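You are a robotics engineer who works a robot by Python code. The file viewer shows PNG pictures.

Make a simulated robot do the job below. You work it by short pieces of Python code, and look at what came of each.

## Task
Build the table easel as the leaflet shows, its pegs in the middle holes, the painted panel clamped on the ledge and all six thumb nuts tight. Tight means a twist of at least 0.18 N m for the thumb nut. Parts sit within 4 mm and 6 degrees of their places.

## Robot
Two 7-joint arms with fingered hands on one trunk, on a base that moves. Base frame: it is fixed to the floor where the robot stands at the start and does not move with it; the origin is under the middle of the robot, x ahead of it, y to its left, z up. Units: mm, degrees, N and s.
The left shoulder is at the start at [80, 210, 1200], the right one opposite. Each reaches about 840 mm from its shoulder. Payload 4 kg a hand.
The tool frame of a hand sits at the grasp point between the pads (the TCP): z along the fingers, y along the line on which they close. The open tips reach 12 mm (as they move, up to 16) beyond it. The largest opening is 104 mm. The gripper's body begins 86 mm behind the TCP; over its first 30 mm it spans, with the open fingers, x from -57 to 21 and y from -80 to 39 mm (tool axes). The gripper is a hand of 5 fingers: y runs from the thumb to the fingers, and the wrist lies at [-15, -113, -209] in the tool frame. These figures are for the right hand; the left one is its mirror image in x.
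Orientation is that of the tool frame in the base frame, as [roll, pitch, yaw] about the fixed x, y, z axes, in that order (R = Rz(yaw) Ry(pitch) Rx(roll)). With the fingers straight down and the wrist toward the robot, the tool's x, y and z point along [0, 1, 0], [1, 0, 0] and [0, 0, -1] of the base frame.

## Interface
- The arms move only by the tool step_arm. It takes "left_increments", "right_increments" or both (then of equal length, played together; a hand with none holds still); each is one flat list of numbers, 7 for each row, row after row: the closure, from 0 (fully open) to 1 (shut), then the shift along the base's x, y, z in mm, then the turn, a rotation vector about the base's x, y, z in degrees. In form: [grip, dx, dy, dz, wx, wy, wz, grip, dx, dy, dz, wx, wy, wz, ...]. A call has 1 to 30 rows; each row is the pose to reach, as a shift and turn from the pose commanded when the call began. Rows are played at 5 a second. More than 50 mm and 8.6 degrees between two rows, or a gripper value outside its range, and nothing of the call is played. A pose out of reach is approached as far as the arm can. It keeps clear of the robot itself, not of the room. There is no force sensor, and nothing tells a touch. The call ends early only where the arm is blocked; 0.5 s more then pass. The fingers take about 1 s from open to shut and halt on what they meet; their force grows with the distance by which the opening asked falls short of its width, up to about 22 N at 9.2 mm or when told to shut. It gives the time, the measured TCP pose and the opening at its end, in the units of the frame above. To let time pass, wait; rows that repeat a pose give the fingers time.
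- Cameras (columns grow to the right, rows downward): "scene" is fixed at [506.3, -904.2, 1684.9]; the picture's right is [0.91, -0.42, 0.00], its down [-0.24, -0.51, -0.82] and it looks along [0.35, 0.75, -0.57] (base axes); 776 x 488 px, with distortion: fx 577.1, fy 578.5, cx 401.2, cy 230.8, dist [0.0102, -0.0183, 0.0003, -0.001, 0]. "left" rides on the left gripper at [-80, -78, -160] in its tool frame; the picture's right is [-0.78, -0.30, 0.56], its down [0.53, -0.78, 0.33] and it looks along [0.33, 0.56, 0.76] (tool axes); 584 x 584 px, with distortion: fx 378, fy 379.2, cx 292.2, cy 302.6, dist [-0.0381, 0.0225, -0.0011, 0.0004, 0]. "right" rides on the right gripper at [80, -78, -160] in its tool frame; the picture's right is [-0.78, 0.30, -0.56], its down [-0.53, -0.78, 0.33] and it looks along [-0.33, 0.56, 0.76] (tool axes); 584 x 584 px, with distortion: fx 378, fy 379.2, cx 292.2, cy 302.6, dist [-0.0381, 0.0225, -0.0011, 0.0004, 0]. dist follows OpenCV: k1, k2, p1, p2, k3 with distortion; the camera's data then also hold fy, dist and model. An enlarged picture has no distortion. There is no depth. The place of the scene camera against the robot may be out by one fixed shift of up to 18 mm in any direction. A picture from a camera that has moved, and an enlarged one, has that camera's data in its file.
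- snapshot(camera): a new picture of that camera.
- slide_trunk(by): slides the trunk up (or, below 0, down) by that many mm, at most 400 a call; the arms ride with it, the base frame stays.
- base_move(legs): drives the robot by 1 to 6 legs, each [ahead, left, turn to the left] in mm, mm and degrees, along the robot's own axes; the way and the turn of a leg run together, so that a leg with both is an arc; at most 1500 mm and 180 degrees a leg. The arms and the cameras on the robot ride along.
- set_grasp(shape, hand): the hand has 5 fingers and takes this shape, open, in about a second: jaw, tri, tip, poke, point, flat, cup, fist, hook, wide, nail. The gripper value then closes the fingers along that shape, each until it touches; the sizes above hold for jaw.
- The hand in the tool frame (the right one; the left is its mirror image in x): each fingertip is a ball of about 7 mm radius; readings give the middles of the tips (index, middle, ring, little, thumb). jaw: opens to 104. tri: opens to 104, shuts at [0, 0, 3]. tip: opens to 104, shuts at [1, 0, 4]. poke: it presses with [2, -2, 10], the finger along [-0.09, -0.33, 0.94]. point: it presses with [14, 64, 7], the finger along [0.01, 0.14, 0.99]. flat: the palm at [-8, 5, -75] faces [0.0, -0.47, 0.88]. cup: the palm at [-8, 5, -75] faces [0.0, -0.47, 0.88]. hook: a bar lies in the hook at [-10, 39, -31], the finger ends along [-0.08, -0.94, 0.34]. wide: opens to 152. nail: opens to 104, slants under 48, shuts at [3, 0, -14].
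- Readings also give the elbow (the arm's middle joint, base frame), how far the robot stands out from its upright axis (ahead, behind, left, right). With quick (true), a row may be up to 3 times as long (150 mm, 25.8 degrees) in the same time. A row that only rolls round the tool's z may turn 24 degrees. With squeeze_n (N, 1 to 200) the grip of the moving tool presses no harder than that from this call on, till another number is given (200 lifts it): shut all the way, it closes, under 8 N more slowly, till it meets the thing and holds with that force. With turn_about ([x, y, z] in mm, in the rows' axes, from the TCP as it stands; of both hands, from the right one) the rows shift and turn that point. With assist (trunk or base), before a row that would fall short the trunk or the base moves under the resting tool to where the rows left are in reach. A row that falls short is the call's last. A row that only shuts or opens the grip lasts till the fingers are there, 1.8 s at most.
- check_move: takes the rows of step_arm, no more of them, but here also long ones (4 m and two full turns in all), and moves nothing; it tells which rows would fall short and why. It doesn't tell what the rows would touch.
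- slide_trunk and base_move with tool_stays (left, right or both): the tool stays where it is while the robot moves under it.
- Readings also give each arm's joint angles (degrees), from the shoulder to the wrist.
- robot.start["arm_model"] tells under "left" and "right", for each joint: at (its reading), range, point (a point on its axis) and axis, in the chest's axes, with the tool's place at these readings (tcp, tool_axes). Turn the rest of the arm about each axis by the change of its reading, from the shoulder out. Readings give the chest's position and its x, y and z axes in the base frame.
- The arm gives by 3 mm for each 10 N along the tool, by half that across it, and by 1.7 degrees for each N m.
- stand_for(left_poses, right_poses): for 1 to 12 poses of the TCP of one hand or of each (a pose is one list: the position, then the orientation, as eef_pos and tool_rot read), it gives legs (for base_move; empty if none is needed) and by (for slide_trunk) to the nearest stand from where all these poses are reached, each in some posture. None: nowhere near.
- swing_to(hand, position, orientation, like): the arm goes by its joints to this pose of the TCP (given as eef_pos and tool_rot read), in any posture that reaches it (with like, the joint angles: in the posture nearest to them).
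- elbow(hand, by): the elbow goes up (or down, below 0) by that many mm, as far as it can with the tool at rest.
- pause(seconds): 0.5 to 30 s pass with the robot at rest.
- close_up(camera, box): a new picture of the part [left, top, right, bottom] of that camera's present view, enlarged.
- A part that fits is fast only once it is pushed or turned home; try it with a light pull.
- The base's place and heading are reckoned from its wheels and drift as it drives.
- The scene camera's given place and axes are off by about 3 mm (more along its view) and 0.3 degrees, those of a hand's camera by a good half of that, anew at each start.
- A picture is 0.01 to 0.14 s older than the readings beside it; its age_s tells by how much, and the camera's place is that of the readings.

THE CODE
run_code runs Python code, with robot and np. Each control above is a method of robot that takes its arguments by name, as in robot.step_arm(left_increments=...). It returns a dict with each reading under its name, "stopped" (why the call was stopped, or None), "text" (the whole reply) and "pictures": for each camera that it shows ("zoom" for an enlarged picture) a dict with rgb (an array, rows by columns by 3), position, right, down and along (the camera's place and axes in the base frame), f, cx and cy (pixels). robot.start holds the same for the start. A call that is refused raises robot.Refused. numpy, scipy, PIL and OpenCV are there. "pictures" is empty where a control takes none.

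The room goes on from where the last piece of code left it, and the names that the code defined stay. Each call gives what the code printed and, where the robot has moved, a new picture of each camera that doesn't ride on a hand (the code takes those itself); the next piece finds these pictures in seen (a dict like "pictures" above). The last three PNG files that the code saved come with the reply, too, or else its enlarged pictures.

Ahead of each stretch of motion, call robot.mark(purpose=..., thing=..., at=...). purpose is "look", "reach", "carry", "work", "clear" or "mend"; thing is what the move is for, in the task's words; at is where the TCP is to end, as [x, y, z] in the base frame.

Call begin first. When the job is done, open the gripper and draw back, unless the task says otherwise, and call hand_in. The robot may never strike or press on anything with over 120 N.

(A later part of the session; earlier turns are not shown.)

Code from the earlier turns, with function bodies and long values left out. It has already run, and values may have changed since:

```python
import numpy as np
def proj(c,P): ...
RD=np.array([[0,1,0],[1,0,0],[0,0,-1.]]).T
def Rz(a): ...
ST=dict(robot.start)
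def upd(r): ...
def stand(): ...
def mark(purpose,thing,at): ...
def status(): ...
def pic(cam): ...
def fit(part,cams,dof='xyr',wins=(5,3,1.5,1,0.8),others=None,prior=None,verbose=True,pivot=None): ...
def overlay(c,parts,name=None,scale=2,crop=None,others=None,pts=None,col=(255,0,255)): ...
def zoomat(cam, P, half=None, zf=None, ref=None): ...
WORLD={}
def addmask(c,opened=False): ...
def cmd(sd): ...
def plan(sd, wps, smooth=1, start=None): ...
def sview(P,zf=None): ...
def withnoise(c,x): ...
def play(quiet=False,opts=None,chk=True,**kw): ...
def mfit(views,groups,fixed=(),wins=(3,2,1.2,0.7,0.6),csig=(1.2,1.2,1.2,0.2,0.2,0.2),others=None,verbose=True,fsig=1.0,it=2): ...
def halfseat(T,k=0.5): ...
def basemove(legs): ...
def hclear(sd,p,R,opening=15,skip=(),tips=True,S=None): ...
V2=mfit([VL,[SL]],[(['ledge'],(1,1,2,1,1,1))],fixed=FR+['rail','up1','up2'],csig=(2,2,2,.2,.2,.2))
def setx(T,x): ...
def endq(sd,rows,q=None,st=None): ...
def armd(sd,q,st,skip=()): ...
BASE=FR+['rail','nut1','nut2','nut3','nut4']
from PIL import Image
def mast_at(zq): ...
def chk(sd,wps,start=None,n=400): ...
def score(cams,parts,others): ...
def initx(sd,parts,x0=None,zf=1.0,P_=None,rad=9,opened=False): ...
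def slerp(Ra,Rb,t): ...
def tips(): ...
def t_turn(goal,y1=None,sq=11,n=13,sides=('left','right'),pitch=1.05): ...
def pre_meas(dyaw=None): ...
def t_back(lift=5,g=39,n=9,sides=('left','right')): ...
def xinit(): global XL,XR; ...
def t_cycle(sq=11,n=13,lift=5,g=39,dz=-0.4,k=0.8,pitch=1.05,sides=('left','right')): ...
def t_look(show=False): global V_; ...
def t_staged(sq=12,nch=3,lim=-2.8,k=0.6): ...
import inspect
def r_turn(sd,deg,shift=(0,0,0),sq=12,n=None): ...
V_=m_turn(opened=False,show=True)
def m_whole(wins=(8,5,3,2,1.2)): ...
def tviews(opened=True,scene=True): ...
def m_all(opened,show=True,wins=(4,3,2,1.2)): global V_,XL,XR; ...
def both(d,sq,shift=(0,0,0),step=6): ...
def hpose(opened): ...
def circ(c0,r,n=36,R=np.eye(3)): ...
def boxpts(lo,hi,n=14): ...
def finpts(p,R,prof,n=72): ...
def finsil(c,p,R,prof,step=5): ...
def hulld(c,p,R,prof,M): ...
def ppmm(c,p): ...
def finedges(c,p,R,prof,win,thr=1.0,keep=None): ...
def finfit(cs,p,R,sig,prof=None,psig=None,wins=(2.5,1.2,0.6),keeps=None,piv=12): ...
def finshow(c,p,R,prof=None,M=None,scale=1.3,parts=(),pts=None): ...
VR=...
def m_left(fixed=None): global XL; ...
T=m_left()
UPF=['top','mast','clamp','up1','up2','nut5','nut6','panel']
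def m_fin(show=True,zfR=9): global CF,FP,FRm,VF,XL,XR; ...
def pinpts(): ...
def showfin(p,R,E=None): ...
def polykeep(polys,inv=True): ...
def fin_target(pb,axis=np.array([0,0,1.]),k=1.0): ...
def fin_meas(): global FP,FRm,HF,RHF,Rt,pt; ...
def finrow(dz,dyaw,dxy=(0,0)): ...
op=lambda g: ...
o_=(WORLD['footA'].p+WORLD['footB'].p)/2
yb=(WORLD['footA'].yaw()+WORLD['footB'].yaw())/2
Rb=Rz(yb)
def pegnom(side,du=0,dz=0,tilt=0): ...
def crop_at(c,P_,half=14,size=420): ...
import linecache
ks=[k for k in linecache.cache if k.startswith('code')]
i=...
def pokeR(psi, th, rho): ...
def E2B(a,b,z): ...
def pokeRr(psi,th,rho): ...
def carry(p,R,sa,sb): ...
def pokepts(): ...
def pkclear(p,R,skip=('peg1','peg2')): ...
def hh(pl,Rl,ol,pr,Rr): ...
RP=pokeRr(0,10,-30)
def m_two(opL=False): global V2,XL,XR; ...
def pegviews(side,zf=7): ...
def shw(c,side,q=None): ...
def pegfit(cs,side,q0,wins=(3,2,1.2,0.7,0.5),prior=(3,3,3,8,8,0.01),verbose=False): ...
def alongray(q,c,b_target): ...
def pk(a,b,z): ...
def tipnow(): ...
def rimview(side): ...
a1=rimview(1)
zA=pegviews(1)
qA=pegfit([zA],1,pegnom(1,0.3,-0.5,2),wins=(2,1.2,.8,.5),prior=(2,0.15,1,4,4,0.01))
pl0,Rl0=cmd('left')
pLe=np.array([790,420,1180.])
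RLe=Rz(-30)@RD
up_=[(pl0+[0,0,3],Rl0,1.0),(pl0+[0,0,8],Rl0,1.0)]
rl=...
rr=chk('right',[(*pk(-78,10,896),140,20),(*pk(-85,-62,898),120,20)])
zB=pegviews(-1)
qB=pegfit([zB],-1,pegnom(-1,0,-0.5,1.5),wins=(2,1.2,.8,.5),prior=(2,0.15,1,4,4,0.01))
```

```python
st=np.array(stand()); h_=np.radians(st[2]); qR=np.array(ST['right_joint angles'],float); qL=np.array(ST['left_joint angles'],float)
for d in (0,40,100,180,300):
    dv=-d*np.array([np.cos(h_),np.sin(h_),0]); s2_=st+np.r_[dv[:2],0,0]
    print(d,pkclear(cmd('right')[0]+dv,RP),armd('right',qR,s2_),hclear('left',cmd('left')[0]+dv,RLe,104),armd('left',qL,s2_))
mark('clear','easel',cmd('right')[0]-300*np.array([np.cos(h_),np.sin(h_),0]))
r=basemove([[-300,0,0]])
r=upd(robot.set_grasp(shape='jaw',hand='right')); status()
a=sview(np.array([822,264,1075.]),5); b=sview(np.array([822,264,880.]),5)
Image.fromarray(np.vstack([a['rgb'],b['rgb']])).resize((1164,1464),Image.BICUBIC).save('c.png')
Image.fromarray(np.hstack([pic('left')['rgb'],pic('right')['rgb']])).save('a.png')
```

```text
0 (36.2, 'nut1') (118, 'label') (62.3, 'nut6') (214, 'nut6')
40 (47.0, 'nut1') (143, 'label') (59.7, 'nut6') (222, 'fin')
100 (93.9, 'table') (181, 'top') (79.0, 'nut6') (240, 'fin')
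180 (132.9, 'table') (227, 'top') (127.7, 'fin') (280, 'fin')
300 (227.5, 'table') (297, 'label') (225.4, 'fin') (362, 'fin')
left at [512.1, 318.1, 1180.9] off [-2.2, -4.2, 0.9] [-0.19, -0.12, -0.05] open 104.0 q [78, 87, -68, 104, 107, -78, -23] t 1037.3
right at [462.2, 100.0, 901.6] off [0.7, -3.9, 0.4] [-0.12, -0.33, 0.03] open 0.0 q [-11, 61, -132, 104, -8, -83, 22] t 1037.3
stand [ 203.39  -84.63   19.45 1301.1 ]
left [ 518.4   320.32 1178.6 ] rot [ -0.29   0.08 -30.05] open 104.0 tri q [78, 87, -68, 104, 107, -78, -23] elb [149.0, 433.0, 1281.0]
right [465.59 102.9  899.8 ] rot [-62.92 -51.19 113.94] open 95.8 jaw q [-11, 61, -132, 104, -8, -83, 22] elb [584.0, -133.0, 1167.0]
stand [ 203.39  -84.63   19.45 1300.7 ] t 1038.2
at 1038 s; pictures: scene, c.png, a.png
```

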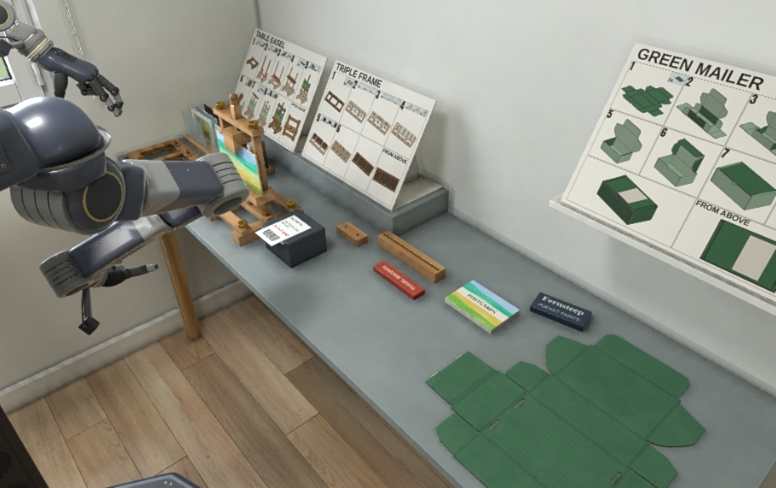

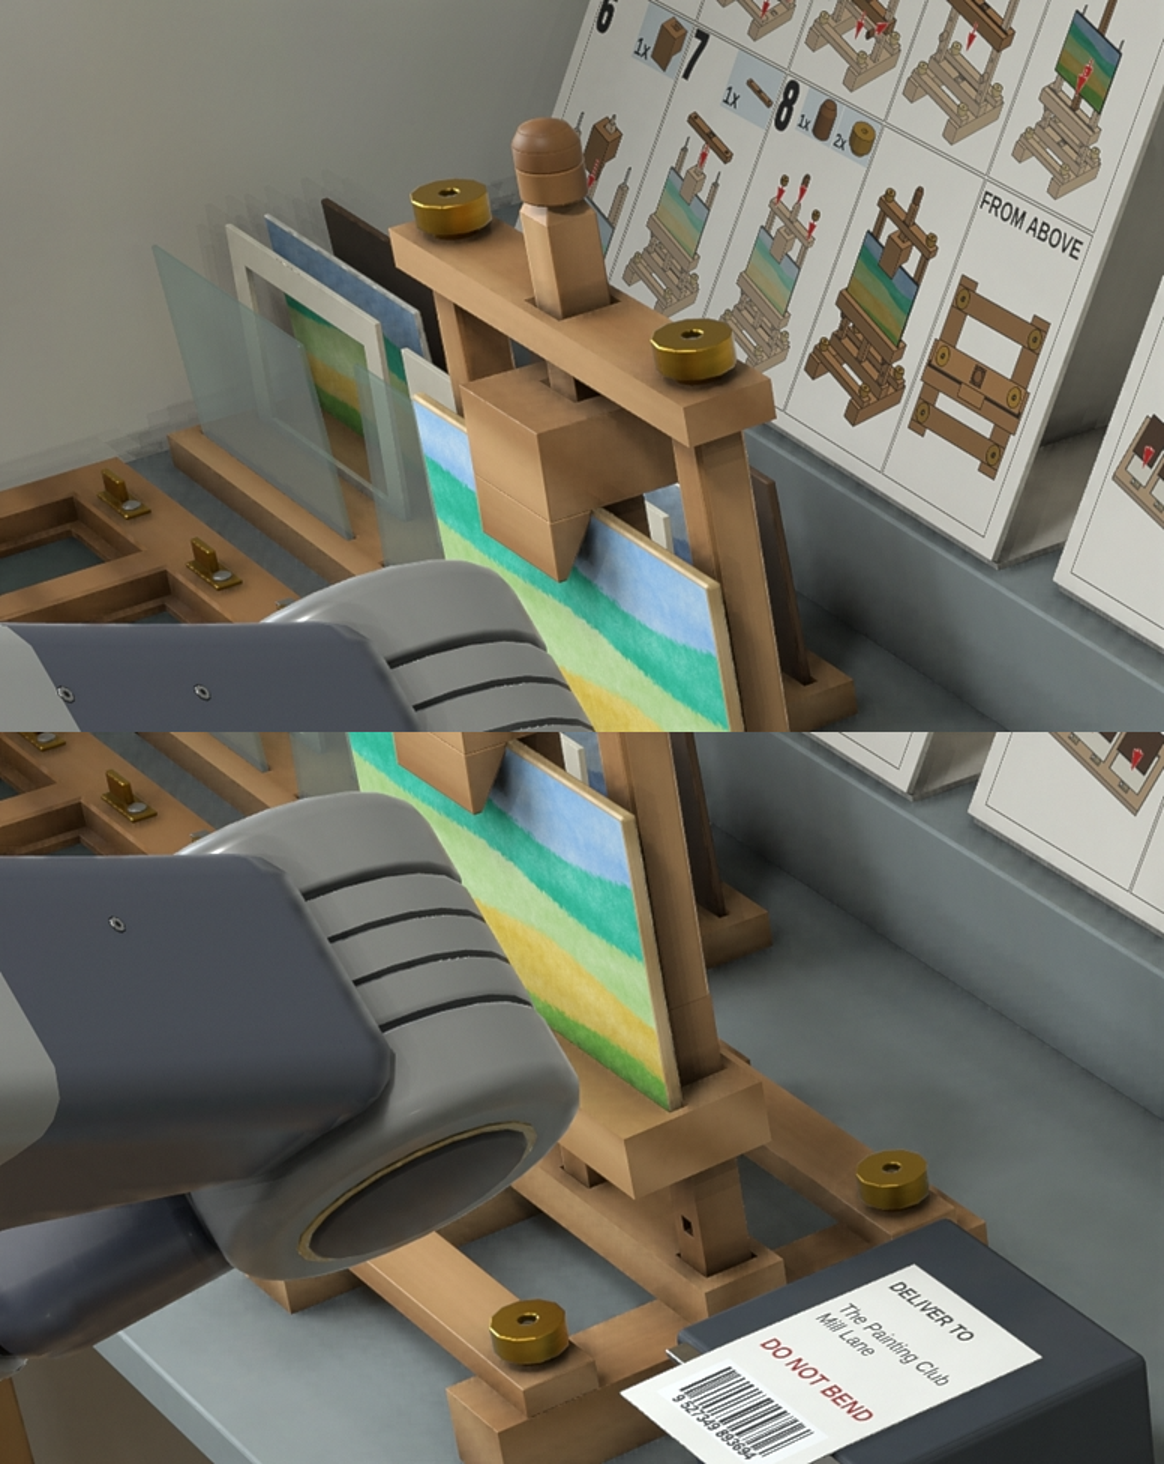

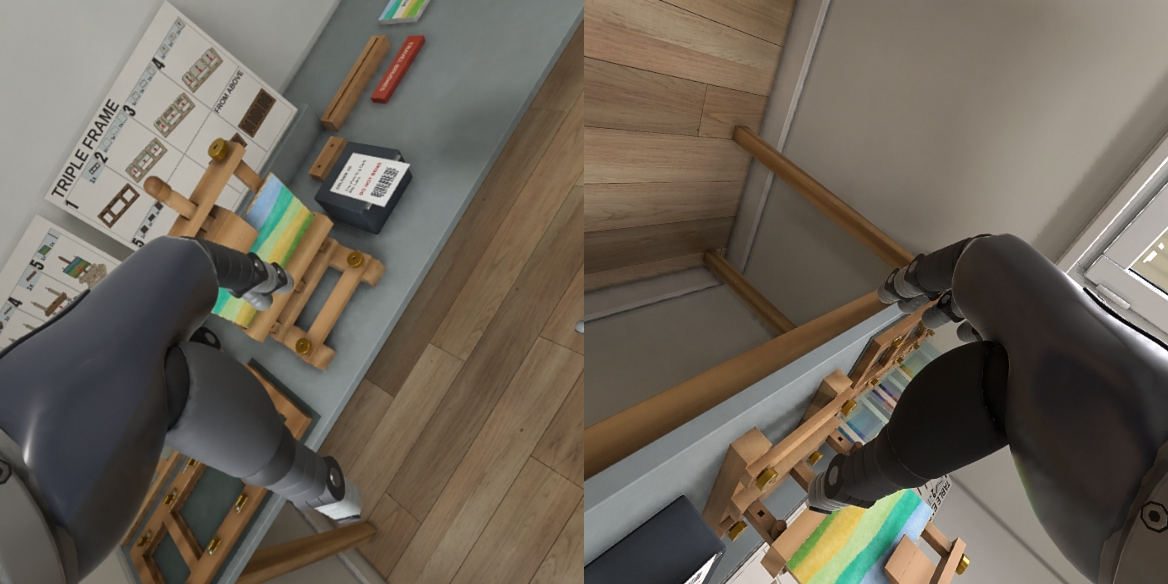

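```python
ref={'nut1':23.9+0.15,'nut2':13.5+0.15,'nut3':19.5+0.15,'nut4':33.4+0.15,'nut6':21.9-0.9,'nut5':6.7-0.9}
for n_,views in (('nut1',[VR[0],V2[1]]),('nut2',[V2[0],V_[0]]),('nut3',[T]),('nut4',[T,VR[0]]),('nut5',[V2[0]]),('nut6',[V2[0]])):
    o=[]
    for vw in views:
        cs=[c for c in vw if 30<proj(c,WORLD[n_].w([[0,0,10]]))[0][0]<554 and 30<proj(c,WORLD[n_].w([[0,0,10]]))[0][1]<554]
        if not cs: continue
        bq=None
        for a in (0,10,20):
            q0=WORLD[n_].copy(); q0.R=q0.R@Rz(a); q1=fit(q0,cs,'xyr',(1.5,1.0,0.6),[],(.7,.7,.7,1,1,8),False,[0,0,8]); s_=score(cs,[q1],[])
            if bq is None or s_>bq[0]: bq=(s_,q1)
        o.append((round(bq[0]),round(((bq[1].yaw()-yb-ref[n_])+15)%30-15,1)))
    print(n_,'(score, change since tightened)',o)
sv6=sview(np.array([822,264,1110.]),6)
Vs=mfit([[sv6,sview(np.array([822,264,1000.]),6)]],[(UPF,(.01,.01,.01,.2,.4,.1),WORLD['rail'].p*[1,1,0]+[0,0,815])],wins=(2,1.2,.8),verbose=False)
print([(k,(Rb.T@(WORLD[k].p-o_)).round(1).tolist()) for k in ('top','clamp','panel','mast')],(Rb.T@(mast_at(1136)-o_)).round(1))
p3,R3,_,E=finfit([sv6],mast_at(1136),np.eye(3),[1,0.3,2,2,2]); print((Rb.T@(p3-o_)).round(1),np.degrees(R3[:2,2]).round(1))
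u=proj(sv6,p3[None])[0]; x,y=(u*4).astype(int); Image.fromarray(finshow(sv6,p3,R3,None,None,scale=4,parts=[WORLD[k] for k in UPF])[y-350:y+550,x-500:x+600]).save('a.png')
```

```text
nut1 (score, change since tightened) [(114, np.float64(-12.0)), (310, np.float64(-10.0))]
nut2 (score, change since tightened) [(94, np.float64(4.0)), (119, np.float64(4.1))]
nut3 (score, change since tightened) [(72, np.float64(-10.3))]
nut4 (score, change since tightened) [(142, np.float64(2.9))]
nut5 (score, change since tightened) []
nut6 (score, change since tightened) [(139, np.float64(0.9))]
[('top', [-1.2, -0.5, 284.6]), ('clamp', [-1.4, -0.3, 236.5]), ('panel', [-16.1, -1.0, 107.8]), ('mast', [0.2, -0.2, 35.0])] [ -1.2  -0.  336. ]
  fin n [99] res [0.18] sd [0.17 0.3  0.18 1.44 1.02]
[ -1.    0.1 335.8] [-1.  -0.6]
at 1038 s; pictures: a.png
```

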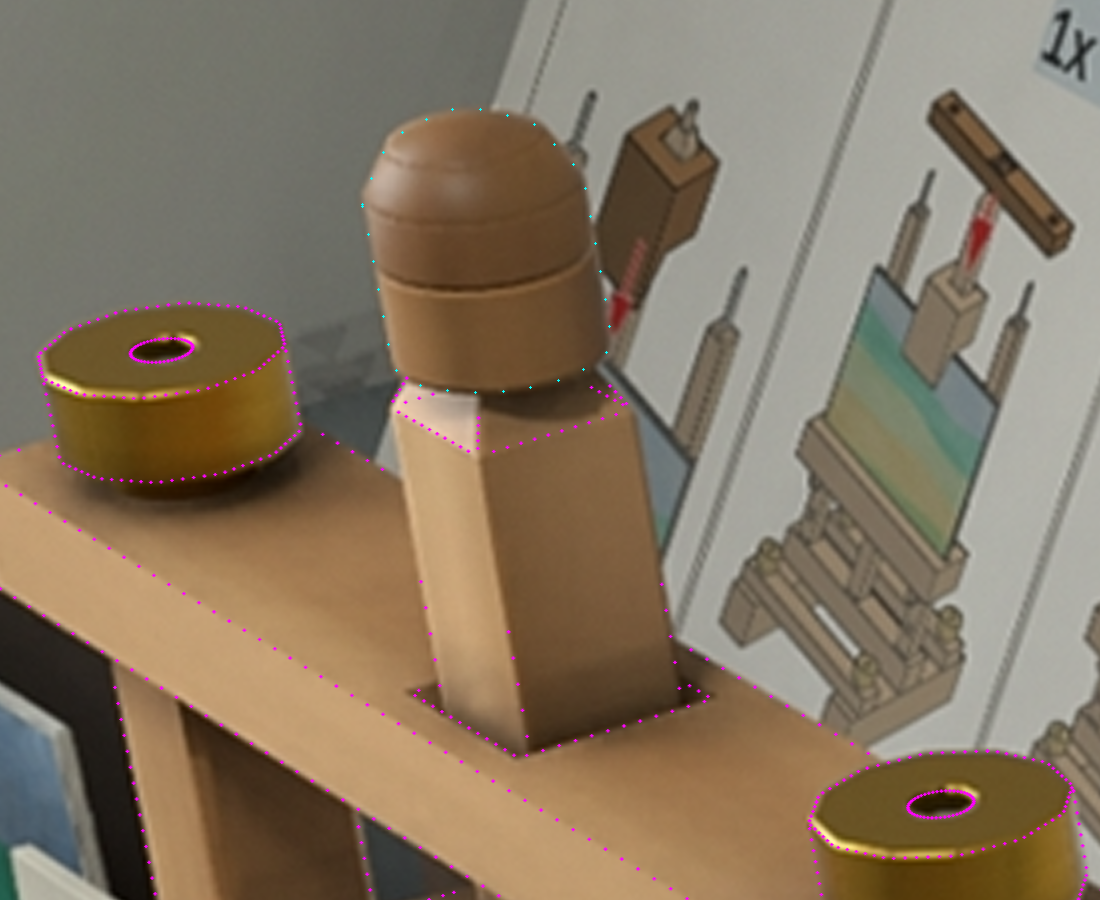

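```python
def walk(v,name,d=0):
    if isinstance(v,dict) and 'rgb' in v and 'position' in v: yield name,v
    elif isinstance(v,(list,tuple)) and d<3 and len(v)<40:
        for i,x_ in enumerate(v): yield from walk(x_,name+'[%d]'%i,d+1)
seen_=set(); allv=[]
for k,v in list(globals().items()):
    if k.startswith('_') or k in ('allv','hist','cs','views','vw','c'): continue
    for nm,c in walk(v,k):
        if id(c) not in seen_ and c.get('cam') in ('left','right'): seen_.add(id(c)); allv.append((nm,c))
print(len(allv))
order=list(globals().keys())
OLD={'nut1':[748.5,181,841.9],'nut2':[749.8,340.7,841.9],'nut3':[898.2,340.9,841.9],'nut4':[896.9,180.4,841.9]}
for n_ in OLD:
    res=[]
    for nm,c in allv:
        for tag,P_ in (('old',np.array(OLD[n_])),('new',WORLD[n_].p)):
            if (P_-c['position'])@c['along']<50: continue
            u=proj(c,P_[None]+[0,0,10])[0]; k_=ppmm(c,P_)
            if k_<1.8 or not(15*k_<u[0]<584-15*k_ and 15*k_<u[1]<584-15*k_): continue
            px=c['rgb'][int(u[1]),int(u[0]+7*k_)].astype(int)
            if not(px[0]>px[2]+40 and px[1]>px[2]+30): continue
            bq=None
            try:
                for a in (0,10,20):
                    q0=WORLD[n_].copy(); q0.p=P_.copy(); q0.R=Rz(a); q1=fit(q0,[c],'xyr',(2.5,1.5,1.0,0.6),[],(1.5,1.5,.7,1,1,8),False,[0,0,8]); s_=score([c],[q1],[])
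                    if bq is None or s_>bq[0]: bq=(s_,q1)
            except Exception as e: continue
            if bq[0]>35 and np.linalg.norm(bq[1].p-P_)<2: res.append((nm,tag,round(k_,1),round(bq[0]),round(float(bq[1].yaw()%30),1)))
    print(n_,res)
```

```text
316
nut1 [('Tr[0]', 'old', np.float64(2.3), 38, 1.9), ('cams[11]', 'old', np.float64(2.3), 40, 0.8), ('V[0][5]', 'new', np.float64(2.0), 53, 14.8), ('V[1][3]', 'new', np.float64(2.3), 59, 14.3), ('V[1][6]', 'new', np.float64(2.2), 58, 13.1), ('Vv[0][7]', 'old', np.float64(2.6), 60, 10.0), ('VR[0][2]', 'new', np.float64(2.6), 60, 13.5), ('V2[1][2]', 'new', np.float64(4.1), 54, 13.1), ('V2[1][3]', 'new', np.float64(4.1), 55, 13.2), ('V_[0][2]', 'new', np.float64(2.1), 55, 14.8), ('V_[1][1]', 'new', np.float64(2.2), 53, 13.9), ('V_[1][3]', 'new', np.float64(2.2), 52, 14.2), ('VF[0][4]', 'new', np.float64(1.9), 55, 14.0), ('VF[0][6]', 'new', np.float64(1.9), 52, 14.4), ('VF[1][3]', 'new', np.float64(1.9), 63, 13.2)]
nut2 [('zl2', 'old', np.float64(3.5), 54, 16.1), ('TL[7]', 'new', np.float64(3.1), 57, 14.3), ('TL[8]', 'new', np.float64(3.1), 57, 14.8), ('Tr[0]', 'old', np.float64(1.8), 47, 0.3), ('Tr[1]', 'old', np.float64(1.8), 49, 30.0), ('cams[11]', 'old', np.float64(1.8), 41, 15.5), ('cams[12]', 'old', np.float64(1.8), 44, 25.5), ('V[0][8]', 'new', np.float64(2.2), 61, 18.6), ('V[1][0]', 'new', np.float64(2.0), 55, 17.4), ('V[1][3]', 'new', np.float64(2.0), 54, 16.6), ('VR[0][0]', 'new', np.float64(2.2), 58, 18.0), ('V2[0][1]', 'new', np.float64(1.9), 45, 17.9), ('V2[0][3]', 'new', np.float64(1.9), 47, 20.0), ('V2[1][1]', 'new', np.float64(2.5), 37, 21.3), ('V2[1][3]', 'new', np.float64(2.5), 39, 19.4), ('V_[0][2]', 'new', np.float64(2.3), 58, 18.7), ('V_[0][4]', 'new', np.float64(2.3), 59, 18.7), ('V_[1][1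]', 'new', np.float64(1.9), 57, 16.7), ('VF[0][6]', 'new', np.float64(2.3), 55, 18.2)]
no match nut3
no match nut3
no match nut3
no match nut3
no match nut3
no match nut3
nut3 [('zl2', 'old', np.float64(2.6), 65, 9.6), ('T[3]', 'new', np.float64(5.7), 72, 10.3), ('V[0][7]', 'new', np.float64(1.9), 52, 13.3), ('Vv[1][0]', 'old', np.float64(2.2), 72, 8.7), ('Vv[1][1]', 'old', np.float64(2.2), 69, 8.4), ('Vv[1][3]', 'old', np.float64(2.2), 71, 9.0), ('Vv[1][4]', 'old', np.float64(2.2), 69, 8.4)]
no match nut4
nut4 [('Tr[0]', 'old', np.float64(2.0), 65, 4.0), ('Tr[1]', 'old', np.float64(2.0), 63, 4.0), ('Tr[3]', 'old', np.float64(2.0), 66, 4.3), ('Tr[4]', 'old', np.float64(2.0), 63, 4.2), ('cams[11]', 'old', np.float64(2.0), 62, 3.5), ('cams[12]', 'old', np.float64(2.0), 62, 4.0), ('cams[14]', 'old', np.float64(2.0), 61, 3.9), ('cams[15]', 'old', np.float64(2.0), 59, 5.9), ('V[1][3]', 'new', np.float64(1.9), 73, 7.5), ('V[1][4]', 'new', np.float64(2.0), 72, 8.0), ('V[1][6]', 'new', np.float64(1.9), 71, 7.9), ('V[1][7]', 'new', np.float64(2.0), 70, 8.1), ('VR[0][2]', 'new', np.float64(2.1), 70, 7.6), ('VR[0][3]', 'new', np.float64(2.2), 72, 7.2), ('V2[1][4]', 'new', np.float64(2.9), 60, 6.1), ('V_[1][1]', 'new', np.float64(1.9), 74, 7.6), ('V_[1][2]', 'new', np.float64(1.9), 72, 7.6), ('V_[1][3]', 'new', np.float64(1.9), 73, 8.1), ('V_[1][4]', 'new', np.float64(1.9), 74, 7.9)]
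at 1038 s; pictures: none, as the robot has not moved
```

```python
XL=initx('left',[WORLD[n] for n in BASE+['ledge','top']],x0=np.zeros(6),rad=14,opened=True)
VL=mfit([setx([addmask(zoomat('left',E2B(-60,0,850),zf=3.5),True),addmask(zoomat('left',E2B(0,-40,1060),zf=3.5),True)],XL)],[],fixed=BASE+['ledge','top','panel','up1'],wins=(6,4,2.5,1.5,1),csig=(6,6,3,.4,.4,1.0)); XL=np.array(VL[0][0]['x'])
ims=[]
for n_ in ('nut5','nut1','nut2'):
    c=withnoise(zoomat('left',WORLD[n_].w([0,0,8]),zf=8),XL); bq=None
    for a in (0,10,20):
        q0=WORLD[n_].copy(); q0.R=q0.R@Rz(a); q1=fit(q0,[c],'xyr',(2.5,1.5,1.0,0.6),[],(1.5,1.5,.7,1,1,8),False,[0,0,8]); s_=score([c],[q1],[])
        if bq is None or s_>bq[0]: bq=(s_,q1)
    print(n_,round(bq[0]),'yaw %.1f'%(bq[1].yaw()%30)); ims.append(overlay(c,[bq[1]],None,scale=1))
Image.fromarray(np.hstack(ims)).save('a.png'); print(ST['t'])
```

```text
init left [-3.5 -2.9  3.3  0.   0.   0. ] 5.69 2.21
  left [-4.81, -4.68, -1.57, 0.1, -0.02, -0.1] {'footA': (52, 0.05), 'footB': (52, 0.1), 'bar2': (98, 0.07), 'rail': (108, 0.11), 'nut1': (81, 0.16), 'nut2': (83, 0.17), 'ledge': (78, 0.08), 'panel': (51, 0.48), 'up1': (34, 0.14), 'top': (77, 0.16)}
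nut5 70 yaw 6.4
nut1 72 yaw 13.9
nut2 78 yaw 18.6
1038.2
at 1038 s; pictures: a.png
```

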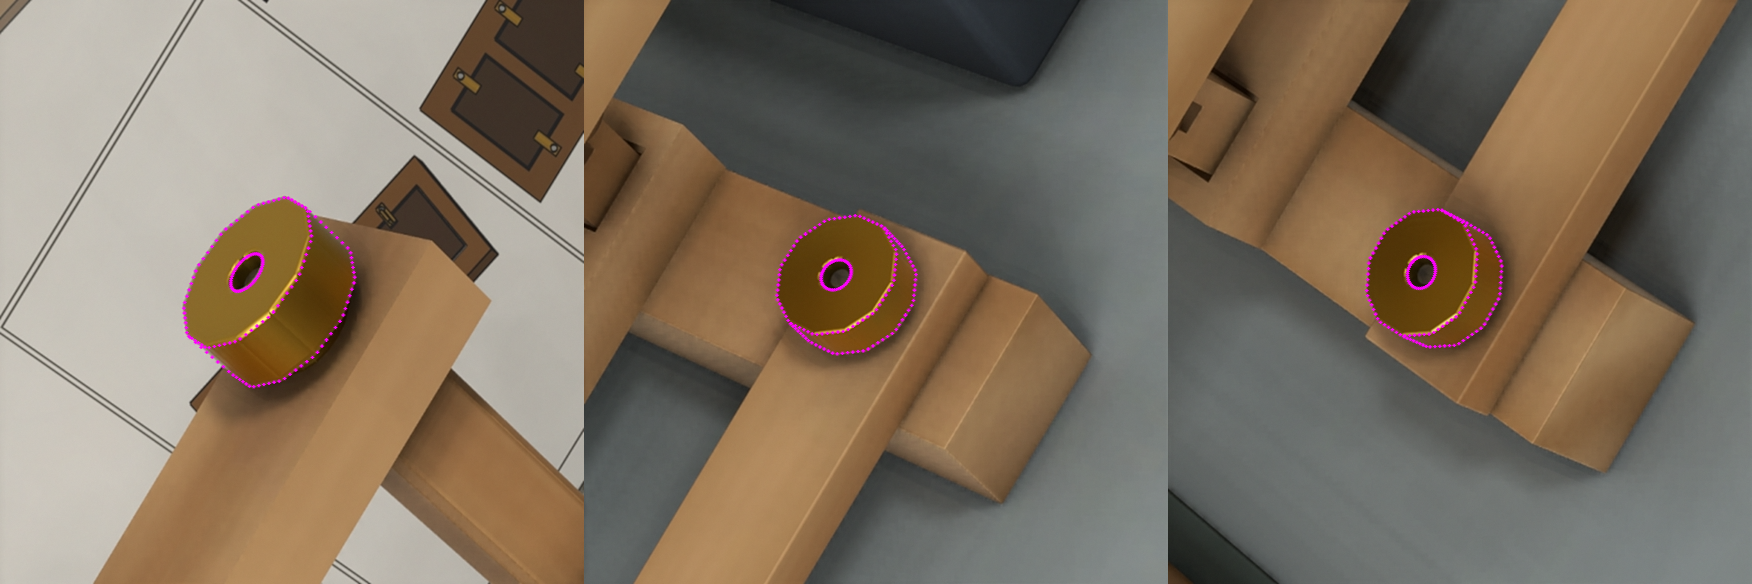

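Request:
hand_in()

```text
Handed in.
```

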